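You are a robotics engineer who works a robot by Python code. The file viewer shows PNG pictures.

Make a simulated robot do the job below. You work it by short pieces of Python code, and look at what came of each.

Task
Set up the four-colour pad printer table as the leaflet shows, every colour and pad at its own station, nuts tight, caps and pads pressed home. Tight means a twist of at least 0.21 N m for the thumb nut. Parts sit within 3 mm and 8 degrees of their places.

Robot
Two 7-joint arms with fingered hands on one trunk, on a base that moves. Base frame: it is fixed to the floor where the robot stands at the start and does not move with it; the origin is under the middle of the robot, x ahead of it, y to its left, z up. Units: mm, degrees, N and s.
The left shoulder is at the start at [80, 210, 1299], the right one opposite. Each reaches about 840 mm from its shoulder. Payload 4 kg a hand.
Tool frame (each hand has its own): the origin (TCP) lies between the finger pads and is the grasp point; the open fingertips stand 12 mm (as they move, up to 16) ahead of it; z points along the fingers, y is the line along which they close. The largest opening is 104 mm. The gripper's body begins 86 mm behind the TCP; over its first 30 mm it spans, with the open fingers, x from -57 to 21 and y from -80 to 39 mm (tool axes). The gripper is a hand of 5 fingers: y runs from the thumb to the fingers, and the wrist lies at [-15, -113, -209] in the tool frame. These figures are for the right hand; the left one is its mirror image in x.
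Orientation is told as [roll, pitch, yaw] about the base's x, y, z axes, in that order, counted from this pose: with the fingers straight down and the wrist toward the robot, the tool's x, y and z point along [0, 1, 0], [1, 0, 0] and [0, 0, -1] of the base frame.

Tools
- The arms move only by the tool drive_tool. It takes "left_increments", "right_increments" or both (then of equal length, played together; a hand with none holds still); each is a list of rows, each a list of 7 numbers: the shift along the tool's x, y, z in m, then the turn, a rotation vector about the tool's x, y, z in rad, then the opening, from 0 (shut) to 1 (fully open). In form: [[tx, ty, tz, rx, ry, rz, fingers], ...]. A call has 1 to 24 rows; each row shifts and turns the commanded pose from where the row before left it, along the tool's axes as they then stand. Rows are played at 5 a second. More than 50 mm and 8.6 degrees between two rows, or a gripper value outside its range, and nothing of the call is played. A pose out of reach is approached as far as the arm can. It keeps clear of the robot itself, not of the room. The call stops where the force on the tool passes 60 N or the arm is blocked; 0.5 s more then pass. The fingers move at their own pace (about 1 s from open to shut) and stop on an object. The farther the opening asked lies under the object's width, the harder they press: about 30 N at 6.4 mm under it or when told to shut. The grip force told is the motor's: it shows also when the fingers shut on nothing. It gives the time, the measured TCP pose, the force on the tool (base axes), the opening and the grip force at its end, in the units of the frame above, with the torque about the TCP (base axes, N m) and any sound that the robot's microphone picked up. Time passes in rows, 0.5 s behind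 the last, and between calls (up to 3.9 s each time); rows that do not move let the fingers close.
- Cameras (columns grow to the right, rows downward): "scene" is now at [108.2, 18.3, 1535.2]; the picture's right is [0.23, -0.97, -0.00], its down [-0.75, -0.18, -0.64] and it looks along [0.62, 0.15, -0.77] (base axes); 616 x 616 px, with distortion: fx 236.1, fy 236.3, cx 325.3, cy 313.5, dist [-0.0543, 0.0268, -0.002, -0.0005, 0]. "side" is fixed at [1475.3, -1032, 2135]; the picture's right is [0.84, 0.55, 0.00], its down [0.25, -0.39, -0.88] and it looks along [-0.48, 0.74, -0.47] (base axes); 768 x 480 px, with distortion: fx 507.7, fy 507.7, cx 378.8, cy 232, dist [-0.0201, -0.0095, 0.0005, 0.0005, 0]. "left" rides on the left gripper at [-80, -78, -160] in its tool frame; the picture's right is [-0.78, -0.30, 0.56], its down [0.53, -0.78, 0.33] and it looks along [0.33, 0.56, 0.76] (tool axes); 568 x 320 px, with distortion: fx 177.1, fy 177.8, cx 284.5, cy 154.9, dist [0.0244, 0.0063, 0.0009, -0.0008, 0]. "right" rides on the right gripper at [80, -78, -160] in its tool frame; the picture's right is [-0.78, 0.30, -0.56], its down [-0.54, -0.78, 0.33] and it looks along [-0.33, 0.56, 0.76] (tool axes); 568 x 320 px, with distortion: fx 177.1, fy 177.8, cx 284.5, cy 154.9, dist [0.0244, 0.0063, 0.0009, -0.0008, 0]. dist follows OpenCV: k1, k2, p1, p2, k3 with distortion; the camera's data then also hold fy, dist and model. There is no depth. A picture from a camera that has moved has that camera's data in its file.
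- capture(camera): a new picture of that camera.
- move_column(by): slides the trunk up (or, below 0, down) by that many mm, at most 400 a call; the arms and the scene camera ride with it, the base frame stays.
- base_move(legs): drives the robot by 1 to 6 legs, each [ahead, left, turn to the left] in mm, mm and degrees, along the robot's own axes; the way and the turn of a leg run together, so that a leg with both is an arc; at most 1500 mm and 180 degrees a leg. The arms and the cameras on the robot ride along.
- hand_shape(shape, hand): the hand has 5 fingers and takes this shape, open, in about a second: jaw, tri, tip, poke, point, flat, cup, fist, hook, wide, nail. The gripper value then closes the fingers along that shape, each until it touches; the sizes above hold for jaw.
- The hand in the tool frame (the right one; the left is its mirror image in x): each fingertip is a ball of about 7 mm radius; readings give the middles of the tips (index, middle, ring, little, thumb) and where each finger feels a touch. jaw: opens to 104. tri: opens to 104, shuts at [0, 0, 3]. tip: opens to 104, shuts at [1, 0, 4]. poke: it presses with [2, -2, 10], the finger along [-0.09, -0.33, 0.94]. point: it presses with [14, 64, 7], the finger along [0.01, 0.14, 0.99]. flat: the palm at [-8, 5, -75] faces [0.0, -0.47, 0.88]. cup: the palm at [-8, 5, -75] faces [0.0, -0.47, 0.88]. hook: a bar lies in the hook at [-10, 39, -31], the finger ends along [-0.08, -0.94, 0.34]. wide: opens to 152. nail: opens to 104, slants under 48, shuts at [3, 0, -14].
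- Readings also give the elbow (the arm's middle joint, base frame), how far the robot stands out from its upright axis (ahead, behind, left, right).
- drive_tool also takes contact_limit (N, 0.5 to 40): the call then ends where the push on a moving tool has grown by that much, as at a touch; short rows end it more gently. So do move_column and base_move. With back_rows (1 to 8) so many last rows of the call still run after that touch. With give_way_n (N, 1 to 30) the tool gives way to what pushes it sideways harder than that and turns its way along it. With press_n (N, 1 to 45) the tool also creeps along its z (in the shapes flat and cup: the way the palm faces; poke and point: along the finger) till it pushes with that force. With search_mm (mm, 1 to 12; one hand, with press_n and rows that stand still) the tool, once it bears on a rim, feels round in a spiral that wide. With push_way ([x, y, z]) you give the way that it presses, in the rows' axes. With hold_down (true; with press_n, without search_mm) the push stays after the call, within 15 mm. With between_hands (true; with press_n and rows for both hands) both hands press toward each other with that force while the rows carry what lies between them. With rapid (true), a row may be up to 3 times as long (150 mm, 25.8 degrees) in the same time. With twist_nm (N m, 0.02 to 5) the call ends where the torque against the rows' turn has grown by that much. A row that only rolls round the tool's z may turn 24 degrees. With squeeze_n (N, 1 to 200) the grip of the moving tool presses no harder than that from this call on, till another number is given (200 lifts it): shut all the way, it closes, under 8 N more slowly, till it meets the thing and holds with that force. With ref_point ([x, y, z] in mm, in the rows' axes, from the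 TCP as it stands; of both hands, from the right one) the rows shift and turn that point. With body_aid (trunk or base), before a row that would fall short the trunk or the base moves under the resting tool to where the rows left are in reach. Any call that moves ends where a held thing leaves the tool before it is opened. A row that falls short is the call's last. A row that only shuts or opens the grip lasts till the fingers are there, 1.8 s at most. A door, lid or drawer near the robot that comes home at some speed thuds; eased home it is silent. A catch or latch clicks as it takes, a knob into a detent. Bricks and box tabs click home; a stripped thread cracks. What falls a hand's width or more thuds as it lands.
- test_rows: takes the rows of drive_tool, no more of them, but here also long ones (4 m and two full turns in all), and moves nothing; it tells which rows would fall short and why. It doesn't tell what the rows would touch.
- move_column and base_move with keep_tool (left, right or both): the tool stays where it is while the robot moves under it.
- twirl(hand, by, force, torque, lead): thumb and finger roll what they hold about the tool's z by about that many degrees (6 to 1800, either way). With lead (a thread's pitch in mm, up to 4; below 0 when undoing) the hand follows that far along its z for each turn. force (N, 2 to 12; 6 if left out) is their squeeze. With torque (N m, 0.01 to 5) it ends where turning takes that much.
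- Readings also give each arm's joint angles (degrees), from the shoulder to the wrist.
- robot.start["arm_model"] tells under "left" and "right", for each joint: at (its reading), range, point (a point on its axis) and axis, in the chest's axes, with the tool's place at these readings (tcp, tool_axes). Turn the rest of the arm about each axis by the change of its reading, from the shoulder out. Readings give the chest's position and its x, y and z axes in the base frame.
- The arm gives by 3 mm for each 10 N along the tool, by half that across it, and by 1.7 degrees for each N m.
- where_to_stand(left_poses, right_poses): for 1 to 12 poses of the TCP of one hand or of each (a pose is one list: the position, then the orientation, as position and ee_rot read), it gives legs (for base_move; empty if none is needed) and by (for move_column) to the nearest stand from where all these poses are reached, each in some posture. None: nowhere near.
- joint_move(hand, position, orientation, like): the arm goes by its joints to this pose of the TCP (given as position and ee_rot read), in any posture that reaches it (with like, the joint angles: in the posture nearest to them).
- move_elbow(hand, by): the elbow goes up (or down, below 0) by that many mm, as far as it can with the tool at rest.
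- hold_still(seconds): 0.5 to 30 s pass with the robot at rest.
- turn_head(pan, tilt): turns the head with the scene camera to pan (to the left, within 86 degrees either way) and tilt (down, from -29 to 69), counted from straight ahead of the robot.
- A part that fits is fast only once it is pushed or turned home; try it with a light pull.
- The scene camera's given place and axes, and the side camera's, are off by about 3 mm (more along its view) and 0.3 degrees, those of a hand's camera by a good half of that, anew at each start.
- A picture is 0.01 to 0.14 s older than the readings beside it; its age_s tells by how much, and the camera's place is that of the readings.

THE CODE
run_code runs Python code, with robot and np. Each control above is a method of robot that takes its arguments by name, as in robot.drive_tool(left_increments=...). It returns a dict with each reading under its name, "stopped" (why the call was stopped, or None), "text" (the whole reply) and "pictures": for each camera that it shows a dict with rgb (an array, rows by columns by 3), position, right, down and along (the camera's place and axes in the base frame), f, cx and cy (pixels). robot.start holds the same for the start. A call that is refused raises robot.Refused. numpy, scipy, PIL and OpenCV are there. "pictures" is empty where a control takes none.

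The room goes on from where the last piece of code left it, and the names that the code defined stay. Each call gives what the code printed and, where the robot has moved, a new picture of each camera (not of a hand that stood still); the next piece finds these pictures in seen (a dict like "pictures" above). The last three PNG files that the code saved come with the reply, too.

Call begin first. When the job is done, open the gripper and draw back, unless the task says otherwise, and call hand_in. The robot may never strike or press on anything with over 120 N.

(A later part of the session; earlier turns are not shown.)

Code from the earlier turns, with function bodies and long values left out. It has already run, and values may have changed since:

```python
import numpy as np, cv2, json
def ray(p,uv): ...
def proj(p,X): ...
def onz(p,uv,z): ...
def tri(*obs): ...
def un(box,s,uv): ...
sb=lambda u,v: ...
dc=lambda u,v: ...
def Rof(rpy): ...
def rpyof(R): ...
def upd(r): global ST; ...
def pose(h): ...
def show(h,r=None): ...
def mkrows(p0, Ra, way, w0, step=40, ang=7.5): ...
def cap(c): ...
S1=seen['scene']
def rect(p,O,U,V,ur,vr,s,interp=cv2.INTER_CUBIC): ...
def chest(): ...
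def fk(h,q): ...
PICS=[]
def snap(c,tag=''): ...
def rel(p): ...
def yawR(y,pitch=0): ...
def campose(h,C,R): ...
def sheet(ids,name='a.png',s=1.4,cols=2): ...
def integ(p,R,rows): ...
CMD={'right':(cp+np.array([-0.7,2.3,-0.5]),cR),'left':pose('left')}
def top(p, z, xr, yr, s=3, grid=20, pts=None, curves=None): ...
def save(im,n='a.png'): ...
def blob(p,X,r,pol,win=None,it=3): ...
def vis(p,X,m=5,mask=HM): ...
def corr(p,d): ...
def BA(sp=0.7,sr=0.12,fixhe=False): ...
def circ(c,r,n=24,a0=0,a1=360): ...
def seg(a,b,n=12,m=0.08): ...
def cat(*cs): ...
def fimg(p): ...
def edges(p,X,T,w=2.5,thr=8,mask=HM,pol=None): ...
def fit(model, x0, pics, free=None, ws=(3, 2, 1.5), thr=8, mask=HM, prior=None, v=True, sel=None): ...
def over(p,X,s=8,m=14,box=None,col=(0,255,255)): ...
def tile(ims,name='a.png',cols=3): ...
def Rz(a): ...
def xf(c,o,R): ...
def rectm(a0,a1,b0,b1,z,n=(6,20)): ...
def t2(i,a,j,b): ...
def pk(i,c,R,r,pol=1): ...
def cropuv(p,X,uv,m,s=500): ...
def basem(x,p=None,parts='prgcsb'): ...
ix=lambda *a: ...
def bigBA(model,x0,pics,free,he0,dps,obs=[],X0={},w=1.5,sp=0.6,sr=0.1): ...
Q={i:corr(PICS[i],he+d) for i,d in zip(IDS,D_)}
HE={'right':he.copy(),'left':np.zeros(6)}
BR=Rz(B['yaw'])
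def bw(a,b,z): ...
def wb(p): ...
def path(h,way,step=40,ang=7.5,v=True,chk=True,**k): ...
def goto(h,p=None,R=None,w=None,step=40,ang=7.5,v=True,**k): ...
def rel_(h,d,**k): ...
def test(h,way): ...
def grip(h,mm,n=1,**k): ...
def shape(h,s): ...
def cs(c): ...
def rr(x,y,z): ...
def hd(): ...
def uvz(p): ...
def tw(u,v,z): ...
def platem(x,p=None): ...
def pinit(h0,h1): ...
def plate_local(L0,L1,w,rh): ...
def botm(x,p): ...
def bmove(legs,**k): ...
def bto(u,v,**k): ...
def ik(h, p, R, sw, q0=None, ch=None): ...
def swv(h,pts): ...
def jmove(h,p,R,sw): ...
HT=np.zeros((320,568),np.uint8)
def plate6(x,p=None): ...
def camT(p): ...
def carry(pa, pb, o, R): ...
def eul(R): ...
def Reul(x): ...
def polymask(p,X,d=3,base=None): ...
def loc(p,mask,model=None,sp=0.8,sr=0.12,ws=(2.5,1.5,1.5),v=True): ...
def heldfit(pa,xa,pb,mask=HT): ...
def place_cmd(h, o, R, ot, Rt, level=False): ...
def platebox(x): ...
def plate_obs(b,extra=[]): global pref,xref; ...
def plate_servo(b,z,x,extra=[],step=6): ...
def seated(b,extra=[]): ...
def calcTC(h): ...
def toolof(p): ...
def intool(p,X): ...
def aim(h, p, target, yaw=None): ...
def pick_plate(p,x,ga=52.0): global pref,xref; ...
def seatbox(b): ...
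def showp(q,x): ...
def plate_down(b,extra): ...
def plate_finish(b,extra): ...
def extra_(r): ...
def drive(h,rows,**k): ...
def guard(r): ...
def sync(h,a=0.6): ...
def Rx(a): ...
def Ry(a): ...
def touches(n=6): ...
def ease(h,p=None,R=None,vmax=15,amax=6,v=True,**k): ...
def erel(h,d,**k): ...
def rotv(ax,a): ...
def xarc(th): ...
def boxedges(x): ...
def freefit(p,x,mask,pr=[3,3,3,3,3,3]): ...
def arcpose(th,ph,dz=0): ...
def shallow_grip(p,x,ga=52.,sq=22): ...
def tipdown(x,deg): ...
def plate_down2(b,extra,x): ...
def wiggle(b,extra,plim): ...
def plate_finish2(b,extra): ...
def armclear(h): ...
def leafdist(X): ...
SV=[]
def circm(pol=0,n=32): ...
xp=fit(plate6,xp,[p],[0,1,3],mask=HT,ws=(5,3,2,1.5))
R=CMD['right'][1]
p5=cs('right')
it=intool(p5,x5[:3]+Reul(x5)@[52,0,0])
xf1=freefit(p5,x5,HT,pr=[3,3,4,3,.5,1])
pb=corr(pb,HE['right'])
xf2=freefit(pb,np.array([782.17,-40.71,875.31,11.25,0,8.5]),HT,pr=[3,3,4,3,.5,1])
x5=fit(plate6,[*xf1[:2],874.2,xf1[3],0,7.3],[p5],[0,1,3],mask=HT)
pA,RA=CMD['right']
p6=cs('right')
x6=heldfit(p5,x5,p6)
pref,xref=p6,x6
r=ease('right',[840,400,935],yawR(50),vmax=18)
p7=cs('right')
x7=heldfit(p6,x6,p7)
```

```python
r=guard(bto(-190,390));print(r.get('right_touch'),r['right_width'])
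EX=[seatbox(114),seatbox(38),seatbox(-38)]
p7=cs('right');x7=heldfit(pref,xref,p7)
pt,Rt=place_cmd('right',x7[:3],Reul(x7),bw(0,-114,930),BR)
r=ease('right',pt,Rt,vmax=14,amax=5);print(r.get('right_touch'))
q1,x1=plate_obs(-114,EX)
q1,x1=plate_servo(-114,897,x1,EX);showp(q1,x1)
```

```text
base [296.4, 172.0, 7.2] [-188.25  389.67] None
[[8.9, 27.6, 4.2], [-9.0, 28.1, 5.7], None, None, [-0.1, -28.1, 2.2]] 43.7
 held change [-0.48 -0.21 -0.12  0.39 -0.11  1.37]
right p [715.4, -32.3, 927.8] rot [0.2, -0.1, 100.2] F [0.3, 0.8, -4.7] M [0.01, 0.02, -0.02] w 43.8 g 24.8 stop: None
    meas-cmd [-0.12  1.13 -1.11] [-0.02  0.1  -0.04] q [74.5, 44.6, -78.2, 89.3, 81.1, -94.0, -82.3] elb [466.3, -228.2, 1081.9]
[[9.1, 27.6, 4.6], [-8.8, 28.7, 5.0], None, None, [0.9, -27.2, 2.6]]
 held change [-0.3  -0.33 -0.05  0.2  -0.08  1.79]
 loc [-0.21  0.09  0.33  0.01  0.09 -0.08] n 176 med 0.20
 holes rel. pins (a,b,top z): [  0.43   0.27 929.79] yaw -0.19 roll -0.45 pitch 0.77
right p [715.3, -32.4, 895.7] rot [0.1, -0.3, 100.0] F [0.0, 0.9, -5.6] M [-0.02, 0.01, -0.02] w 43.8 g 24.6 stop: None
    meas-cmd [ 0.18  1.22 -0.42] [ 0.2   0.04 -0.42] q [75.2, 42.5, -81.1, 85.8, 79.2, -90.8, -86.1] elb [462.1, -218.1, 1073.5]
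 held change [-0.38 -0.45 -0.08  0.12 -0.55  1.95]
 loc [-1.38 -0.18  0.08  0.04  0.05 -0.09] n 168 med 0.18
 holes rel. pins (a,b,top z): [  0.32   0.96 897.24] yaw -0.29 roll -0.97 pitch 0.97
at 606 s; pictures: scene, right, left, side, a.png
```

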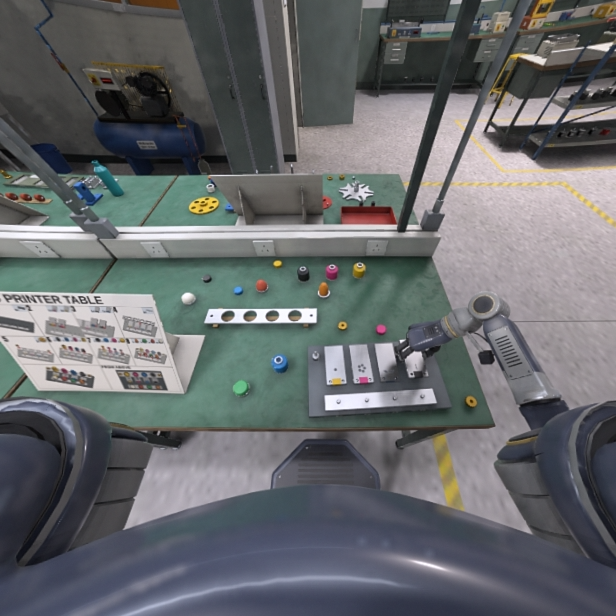

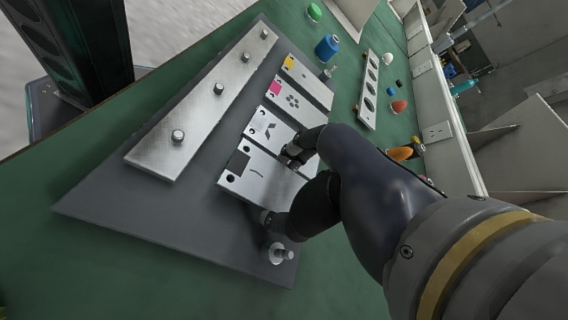

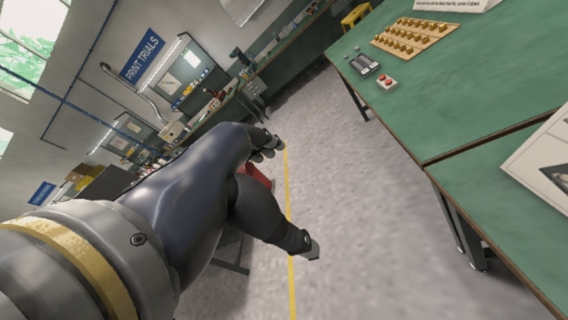

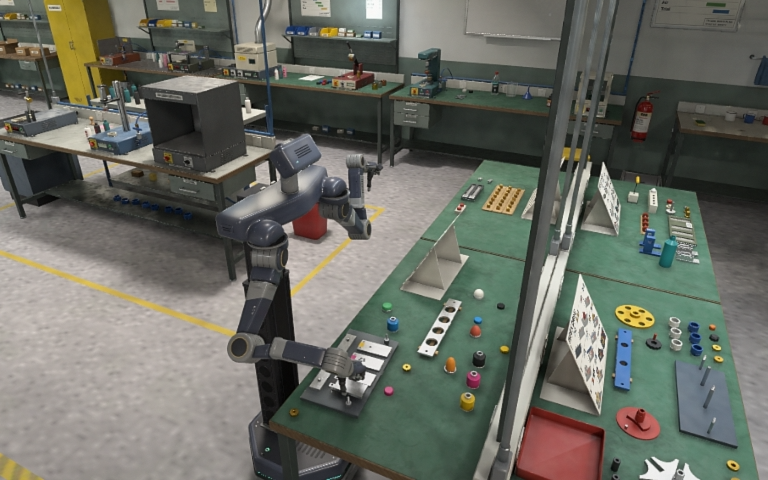

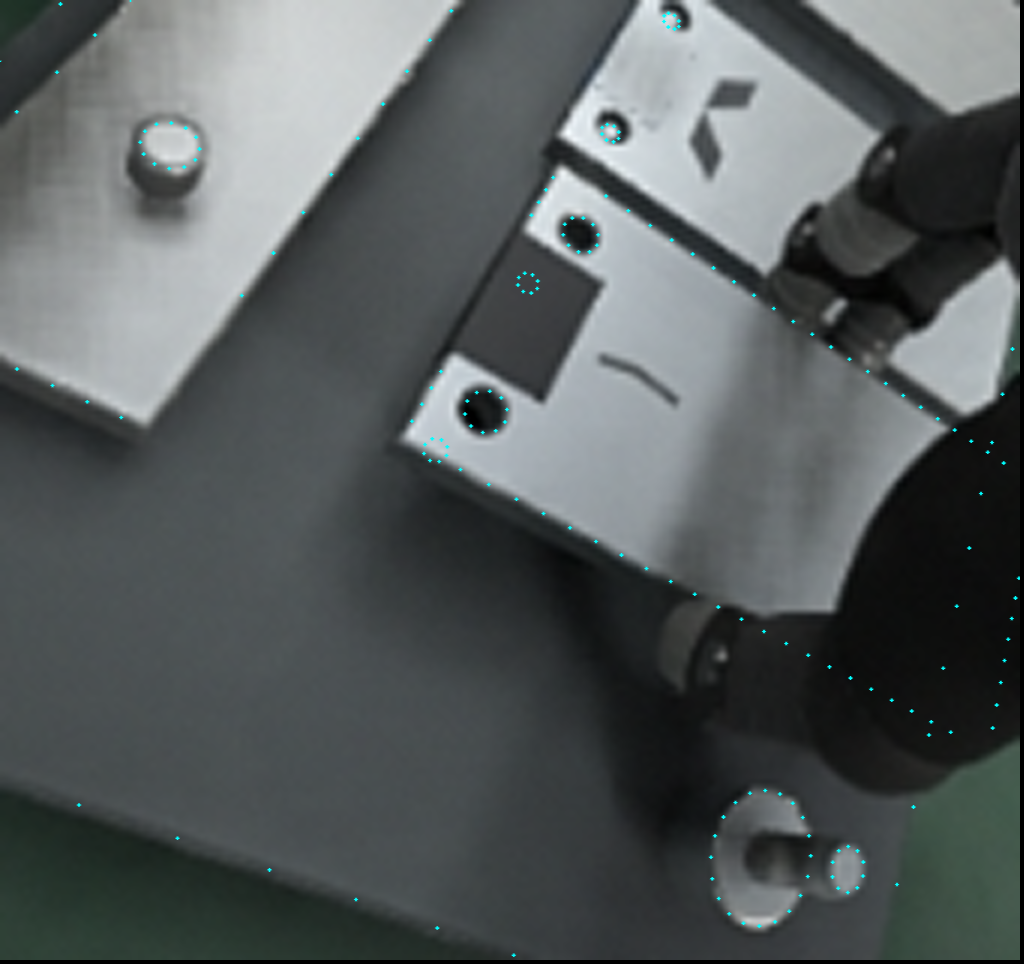

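```python
q1,x1=plate_down2(-114,EX,x1)
if x1[2]>881.2 and x1[5]>-0.8: q1,x1=wiggle(-114,EX,-1.0)
```

```text
held change [-1.   -0.6  -0.04 -1.35 -0.06  0.77]
 loc [-0.72  0.48 -0.31 -0.01  0.16 -0.11] n 173 med 0.19
 holes rel. pins (a,b,top z): [ -0.19   1.27 897.58] yaw -1.44 roll -0.63 pitch -3.16
right p [714.0, -33.1, 887.6] rot [-2.6, 0.0, 101.9] F [-0.4, 0.0, -5.6] M [-0.01, -0.01, 0.04] w 43.3 g 25.0 stop: None
    meas-cmd [-1.31  0.4  -0.66] [-0.17  0.24  0.01] q [77.3, 41.0, -82.4, 86.6, 77.6, -89.6, -90.0] elb [448.1, -219.6, 1068.3]
 held change [-0.23 -1.03 -0.03 -0.3  -0.07  1.06]
 loc [-0.93  0.43  0.23 -0.01  0.06 -0.07] n 174 med 0.14
 holes rel. pins (a,b,top z): [ -0.48  -0.8  885.66] yaw 1.02 roll -0.72 pitch -2.76
right p [713.1, -31.7, 888.2] rot [-2.6, 0.0, 100.9] F [-0.6, 0.2, -5.2] M [0.0, 0.01, -0.03] w 43.3 g 25.3 stop: None
    meas-cmd [-2.7   1.84  0.1 ] [-0.16  0.24  0.01] q [77.6, 40.8, -82.3, 87.0, 77.3, -89.5, -89.2] elb [452.9, -218.2, 1067.8]
 held change [-0.27 -0.99 -0.04 -0.26 -0.09  1.12]
 loc [ 0.53 -0.26 -0.42 -0.05  0.13 -0.1 ] n 175 med 0.17
 holes rel. pins (a,b,top z): [ -0.47   0.31 886.92] yaw 0.02 roll -0.75 pitch -2.65
right p [715.5, -32.0, 886.9] rot [-2.6, 0.0, 100.9] F [0.4, -0.2, -5.3] M [0.0, 0.02, -0.01] w 43.3 g 24.9 stop: None
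    meas-cmd [-0.83  1.76  0.22] [-0.16  0.24  0.01] q [77.4, 40.8, -82.2, 86.6, 77.3, -89.3, -89.3] elb [452.9, -218.2, 1067.8]
 held change [-0.23 -0.89 -0.04 -0.21 -0.07  0.87]
 loc [-0.41 -0.33  0.17 -0.06  0.   -0.11] n 170 med 0.17
 holes rel. pins (a,b,top z): [  0.65  -0.68 885.46] yaw 0.05 roll -0.70 pitch -2.85
right p [716.7, -33.4, 882.5] rot [-2.9, -0.1, 100.8] F [-0.6, 0.4, -4.0] M [0.02, 0.04, 0.0] w 43.3 g 25.1 stop: None
    meas-cmd [0.18 0.32 0.82] [-0.01 -0.04 -0.09] q [77.5, 40.4, -82.3, 85.9, 76.9, -88.8, -90.2] elb [447.4, -215.4, 1069.4]
 held change [-0.06 -0.94  0.02 -0.15  0.11  3.83]
 loc [ 0.02  0.23 -0.54 -0.   -0.01 -0.01] n 171 med 0.16
 holes rel. pins (a,b,top z): [  1.79  -0.97 883.44] yaw 0.11 roll -0.55 pitch -0.17
(0.6, 0.3) [-0.6, 0.6, -4.3]
 held change [-0.1  -0.81 -0.03 -0.07  0.07  3.7 ]
 loc [-0.02  0.06 -0.43 -0.01  0.02 -0.04] n 172 med 0.17
 holes rel. pins (a,b,top z): [  1.77  -0.81 883.34] yaw 0.23 roll -0.59 pitch -0.33
(0.3, 0.9) [-1.0, -0.2, -4.8]
 held change [-0.15 -1.26  0.04 -0.05  0.17  4.08]
 loc [-0.54  0.36 -0.53 -0.06  0.05 -0.05] n 173 med 0.17
 holes rel. pins (a,b,top z): [  1.61  -0.08 883.6 ] yaw 0.28 roll -0.51 pitch 0.05
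(-0.4, 0.6) [-1.4, 0.0, -5.1]
 held change [-0.16 -1.17  0.02 -0.11  0.08  3.95]
 loc [-0.72  0.28 -0.5  -0.06  0.1  -0.08] n 172 med 0.18
 holes rel. pins (a,b,top z): [  1.6    0.15 883.42] yaw 0.24 roll -0.59 pitch -0.15
(1.0, -0.2) [-1.6, 0.5, -4.9]
 held change [-0.27 -0.82  0.02  0.13  0.13  4.76]
 loc [ 0.    1.02  0.89 -0.09  0.01 -0.  ] n 169 med 0.19
 holes rel. pins (a,b,top z): [  2.22  -0.5  883.42] yaw 0.50 roll -0.51 pitch 0.71
(1.2, 0.6) [-0.1, 0.2, -3.9]
 held change [ 0.95 -0.48 -0.03  0.85 -0.07  5.42]
 loc [ 0.02  1.04  0.86 -0.09 -0.02  0.  ] n 170 med 0.15
 holes rel. pins (a,b,top z): [  4.05  -1.15 884.07] yaw 1.13 roll -0.73 pitch 1.37
(-0.7, 0) [-0.8, -0.1, -4.4]
 held change [ 0.17 -0.75 -0.01  0.12 -0.04  3.87]
 loc [-0.51  0.52  0.52  0.02  0.01  0.03] n 170 med 0.15
 holes rel. pins (a,b,top z): [  0.98  -1.18 883.1 ] yaw 0.42 roll -0.69 pitch -0.18
(0, -0.7) [-0.5, 1.4, -3.9]
 held change [ 0.14 -0.76 -0.01  0.15 -0.    3.91]
 loc [-0.68  0.32  0.78  0.03  0.05 -0.  ] n 171 med 0.16
 holes rel. pins (a,b,top z): [  1.1   -0.93 882.84] yaw 0.50 roll -0.64 pitch -0.19
(0, 0) [-0.9, -1.0, -5.6]
 held change [ 0.03 -0.83 -0.01  0.13  0.01  4.3 ]
 loc [-0.41 -0.32  0.23 -0.02  0.09 -0.02] n 173 med 0.17
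 holes rel. pins (a,b,top z): [  1.85  -0.69 883.34] yaw 0.46 roll -0.67 pitch 0.33
at 624 s; pictures: scene, right, side, a.png
```

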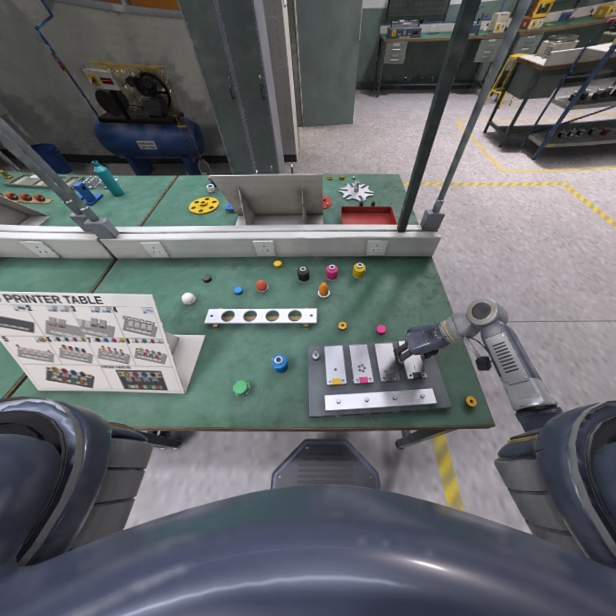

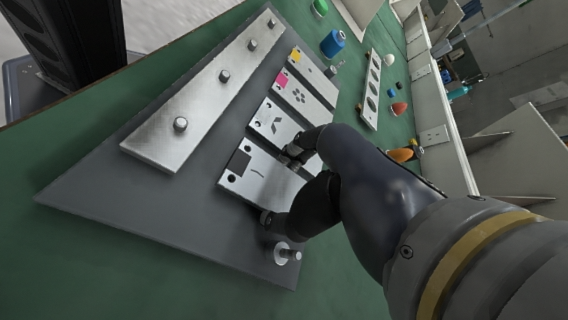

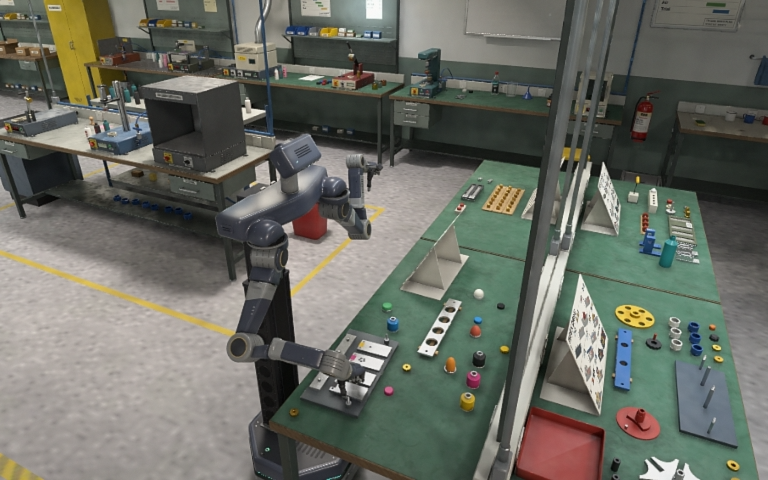

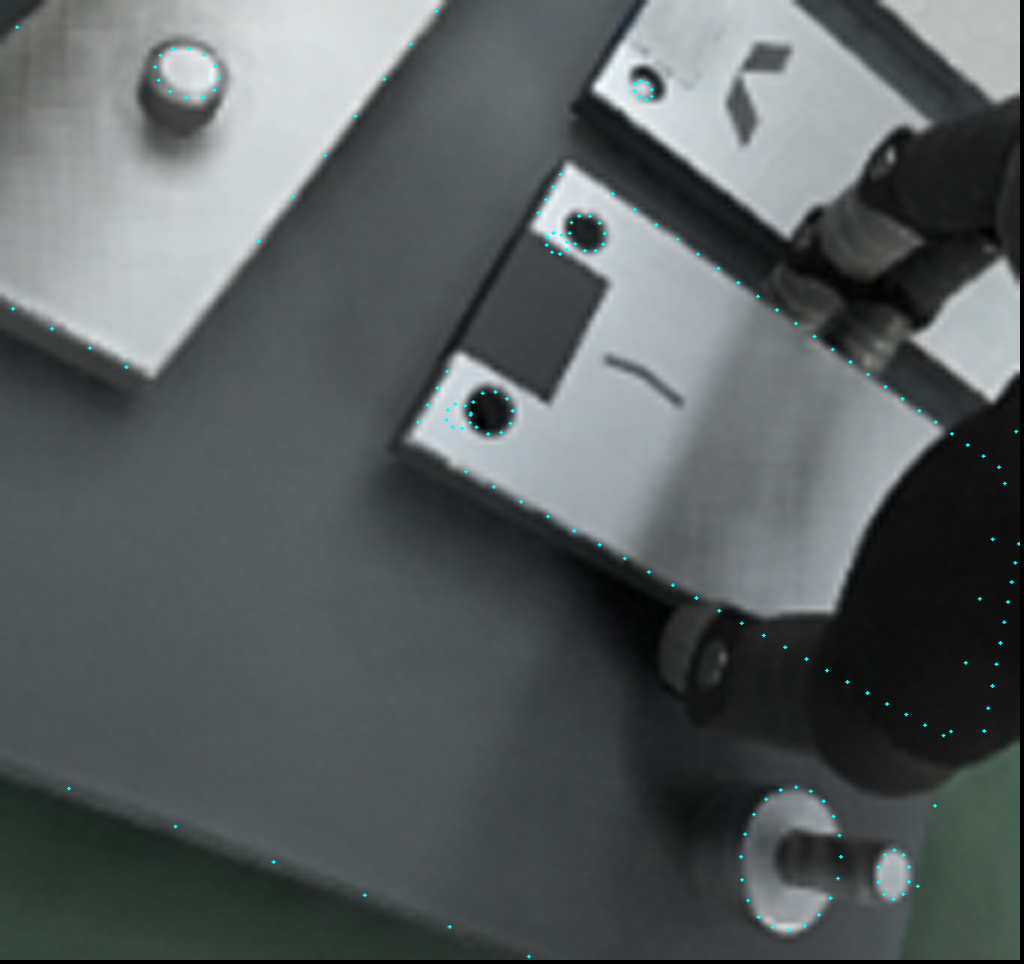

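```python
for k in range(5):
    e=wb(x1[:3])-[0,-114,0]
    r=rel_('right',BR@[-e[0]*0.9,-e[1]*0.8,0],v=False);print(r['right_force'])
    q1,x1=plate_obs(-114,EX)
    if x1[2]<881.5: break
showp(q1,x1)
```

```text
[-0.1, 0.0, -4.7]
 held change [-0.06 -0.68 -0.04 -0.44  0.04  2.84]
 loc [-0.46  0.22  0.05 -0.05  0.02  0.02] n 168 med 0.16
 holes rel. pins (a,b,top z): [  0.38  -0.08 882.32] yaw -0.13 roll -0.65 pitch -1.14
[0.2, -0.5, -5.6]
 held change [-0.07 -0.84 -0.06 -0.5  -0.19  1.92]
 loc [-0.54  0.18  0.32 -0.03  0.07 -0.01] n 170 med 0.16
 holes rel. pins (a,b,top z): [  0.37   0.13 881.11] yaw -0.14 roll -0.85 pitch -2.14
at 628 s; pictures: scene, side, a.png
```

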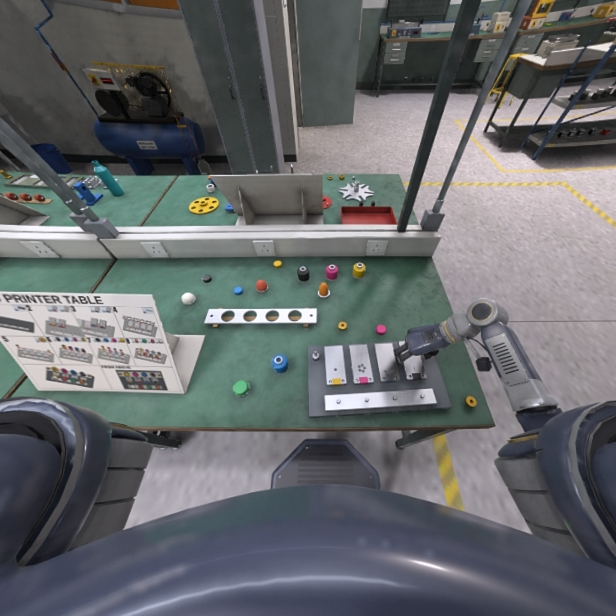

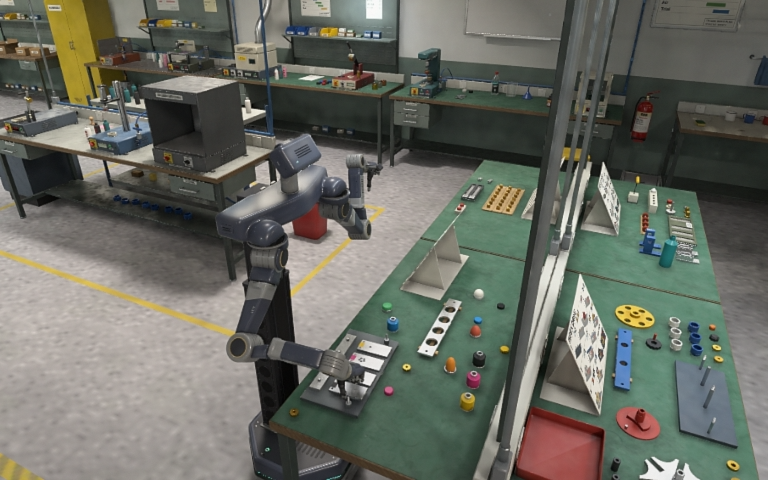

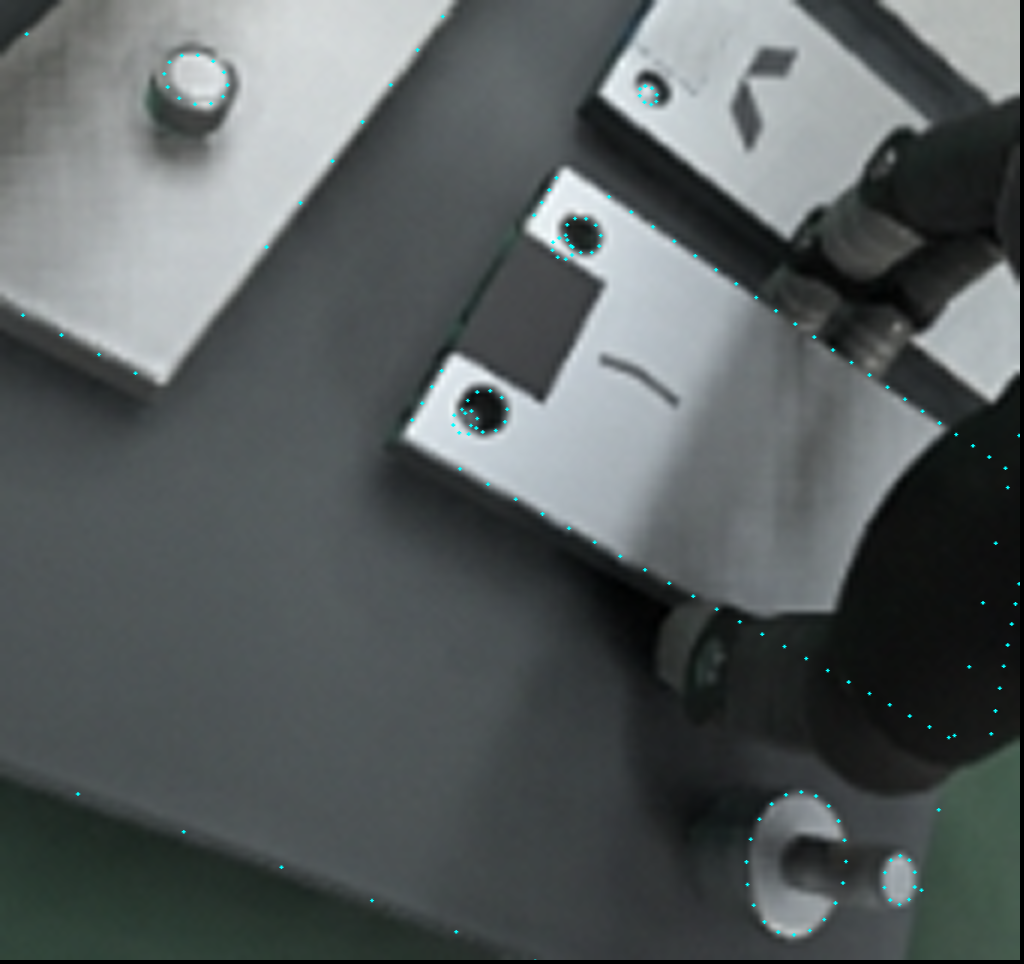

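```python
plate_finish2(-114,EX)
```

```text
right p [714.4, -33.5, 879.4] rot [-2.9, -0.1, 100.9] F [-2.5, -0.3, -3.0] M [0.09, 0.07, -0.01] w 43.6 g 25.2 stop: None
    meas-cmd [-0.04 -0.01  2.22] [-0.01 -0.04  0.01] q [77.9, 39.8, -82.7, 85.9, 76.5, -88.7, -90.6] elb [445.6, -213.0, 1065.8]
 held change [ 0.12 -0.98 -0.06  0.35 -0.16  2.13]
 loc [-0.12 -0.51  0.55 -0.03  0.03  0.01] n 167 med 0.18
 holes rel. pins (a,b,top z): [  0.1   -0.39 878.26] yaw 0.71 roll -0.69 pitch -1.93
[-0.3, -3.0, 2.6] 62.5
right p [714.8, -32.4, 953.8] rot [-3.0, 0.1, 100.7] F [-0.2, -1.4, -0.6] M [0.01, 0.0, -0.02] w 59.5 g 0.1 stop: None
    meas-cmd [0.36 1.09 1.62] [-0.19 -0.17 -0.19] q [75.9, 45.8, -76.8, 94.1, 82.3, -94.8, -81.0] elb [463.4, -231.5, 1085.7]
right p [726.8, -50.9, 967.2] rot [-0.1, -0.1, 101.0] F [0.2, 0.4, 0.1] M [-0.01, 0.01, -0.02] w 59.5 g 0.1 stop: None
    meas-cmd [1.05 0.26 2.2 ] [ 0.12 -0.08  0.27] q [72.3, 50.0, -73.2, 89.0, 86.1, -98.0, -80.9] elb [483.4, -241.4, 1101.5]
 loc [-0.85 -0.26  0.05 -0.06  0.08 -0.07] n 167 med 0.16
seated [ -0.    -0.67 876.  ] 0.017793188443461005 | free [  0.11  -0.52 875.67] [0.17 1.03 0.67]
at 639 s; pictures: scene, right, side, a.png, b.png
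```

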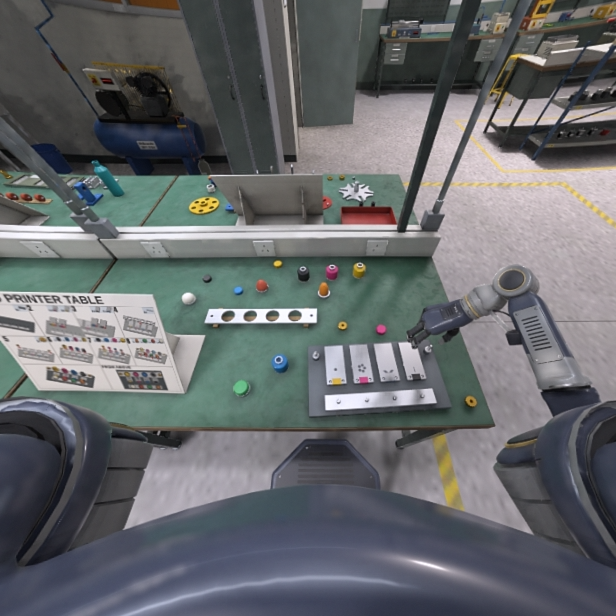

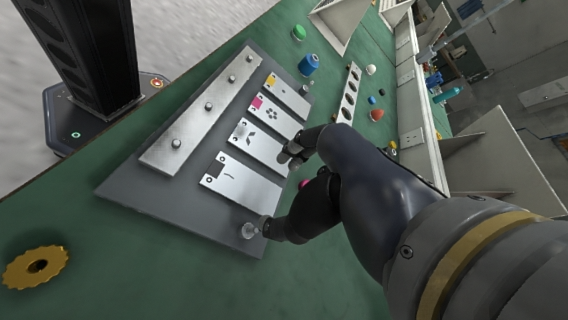

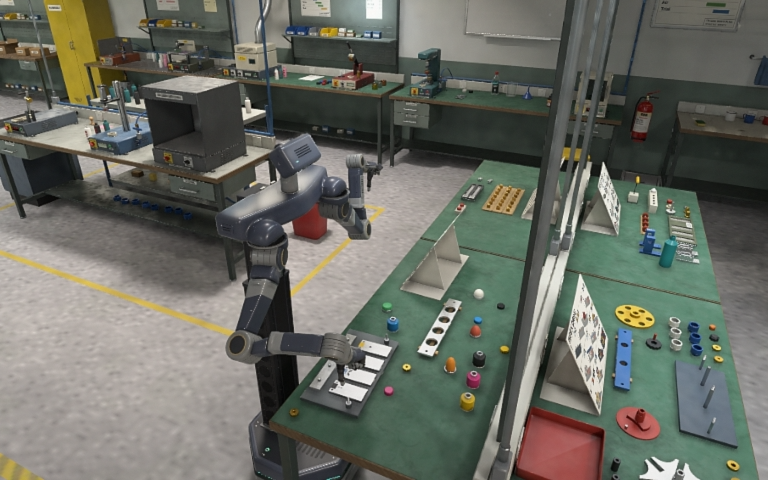

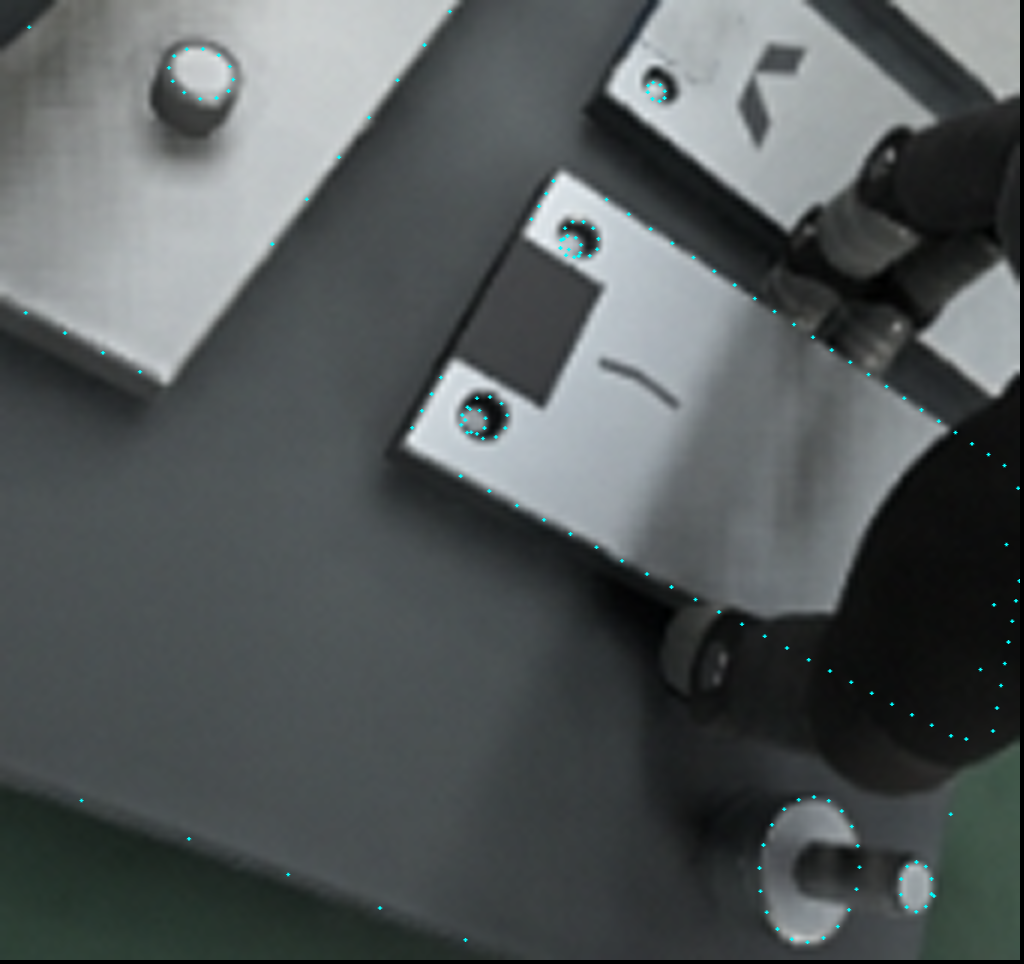

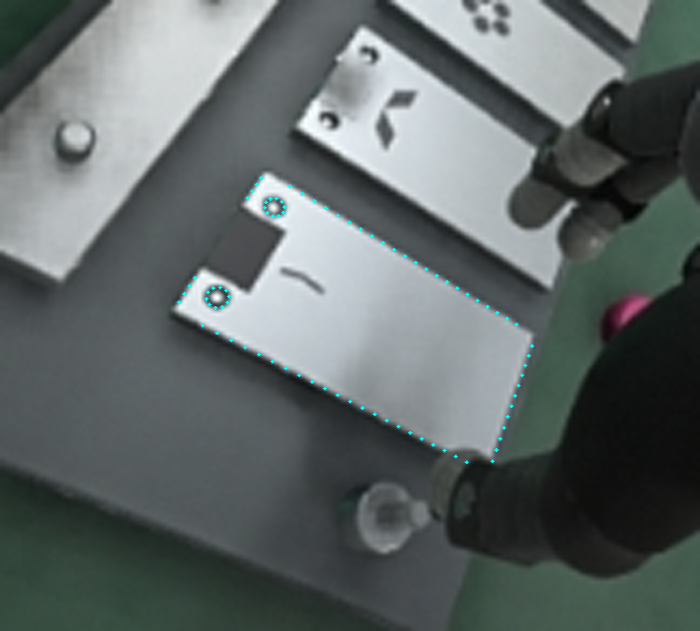

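```python
def bar_local(hw,hl,R_,r_):
    cs_=[rectm(-hw,hw,-hl,hl,0,(10,44))]+[circ([0,b,0],R_,28) for b in(114,38,-38,-114)]+[circ([0,b,0],r_,12) for b in(170,-170)]
    X,T=cat(*cs_);return X,T,np.r_[np.ones(108),-np.ones(112+24)]
def barm(x,p=None):
    X,T,pol=bar_local(*x[6:10]);X,T=xf((X,T),x[:3],Reul(x));return X,T,pol
xa=np.array([811,461,872,7.5,0,0,30,190,23,4.5])
xa=fit(barm,xa,SV[:5],[0,1,2,3,6,7,8,9],mask=HT,ws=(8,6,4,3,2,1.5))
def barbot(x,p): return xf(cat(seg([-x[6],-130,-x[10]],[-x[6],130,-x[10]],40)),x[:3],Reul(x))
tile([over(p,barm(xa)[0],900) for p in (SV[0],SV[1],SV[3],p7)],cols=2)
pv=[corr(p,HE['right']) for p in PICS if p['cam']=='right' and np.linalg.norm(p['tp']-[879.2,191.4,977.3])<0.3]+[corr(p,HE['right']) for p in PICS if p['cam']=='right' and np.linalg.norm(p['tp']-[759.5,239.0,868.9])<0.3]+[Q[16],Q[6],Q[8]]
def barbox(x,t=12):
    return np.array([[a,b,z] for a in(-x[6],x[6]) for b in(-x[7],x[7]) for z in(0,-t)])@Reul(x).T+x[:3]
def bedges(c,n=14):
    E=[(0,1),(2,3),(4,5),(6,7),(0,2),(1,3),(4,6),(5,7),(0,4),(1,5),(2,6),(3,7)]
    return np.vstack([seg(c[i],c[j],n if abs(i-j)>1 else 3,0)[0] for i,j in E])
tile([over(p,bedges(barbox(xa)),800) for p in (pv[0],pv[2],pv[3],pv[4])],'b.png',cols=2)
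```

```text
fit [812.99 458.7  868.23   7.99   0.     0.    28.79 187.63  23.28   4.78] sd [0.02 0.04 0.11 0.01 0.03 0.08 0.03 0.06] n [222, 167, 51, 223, 1] med px 0.21
at 639 s; pictures: a.png, b.png
```

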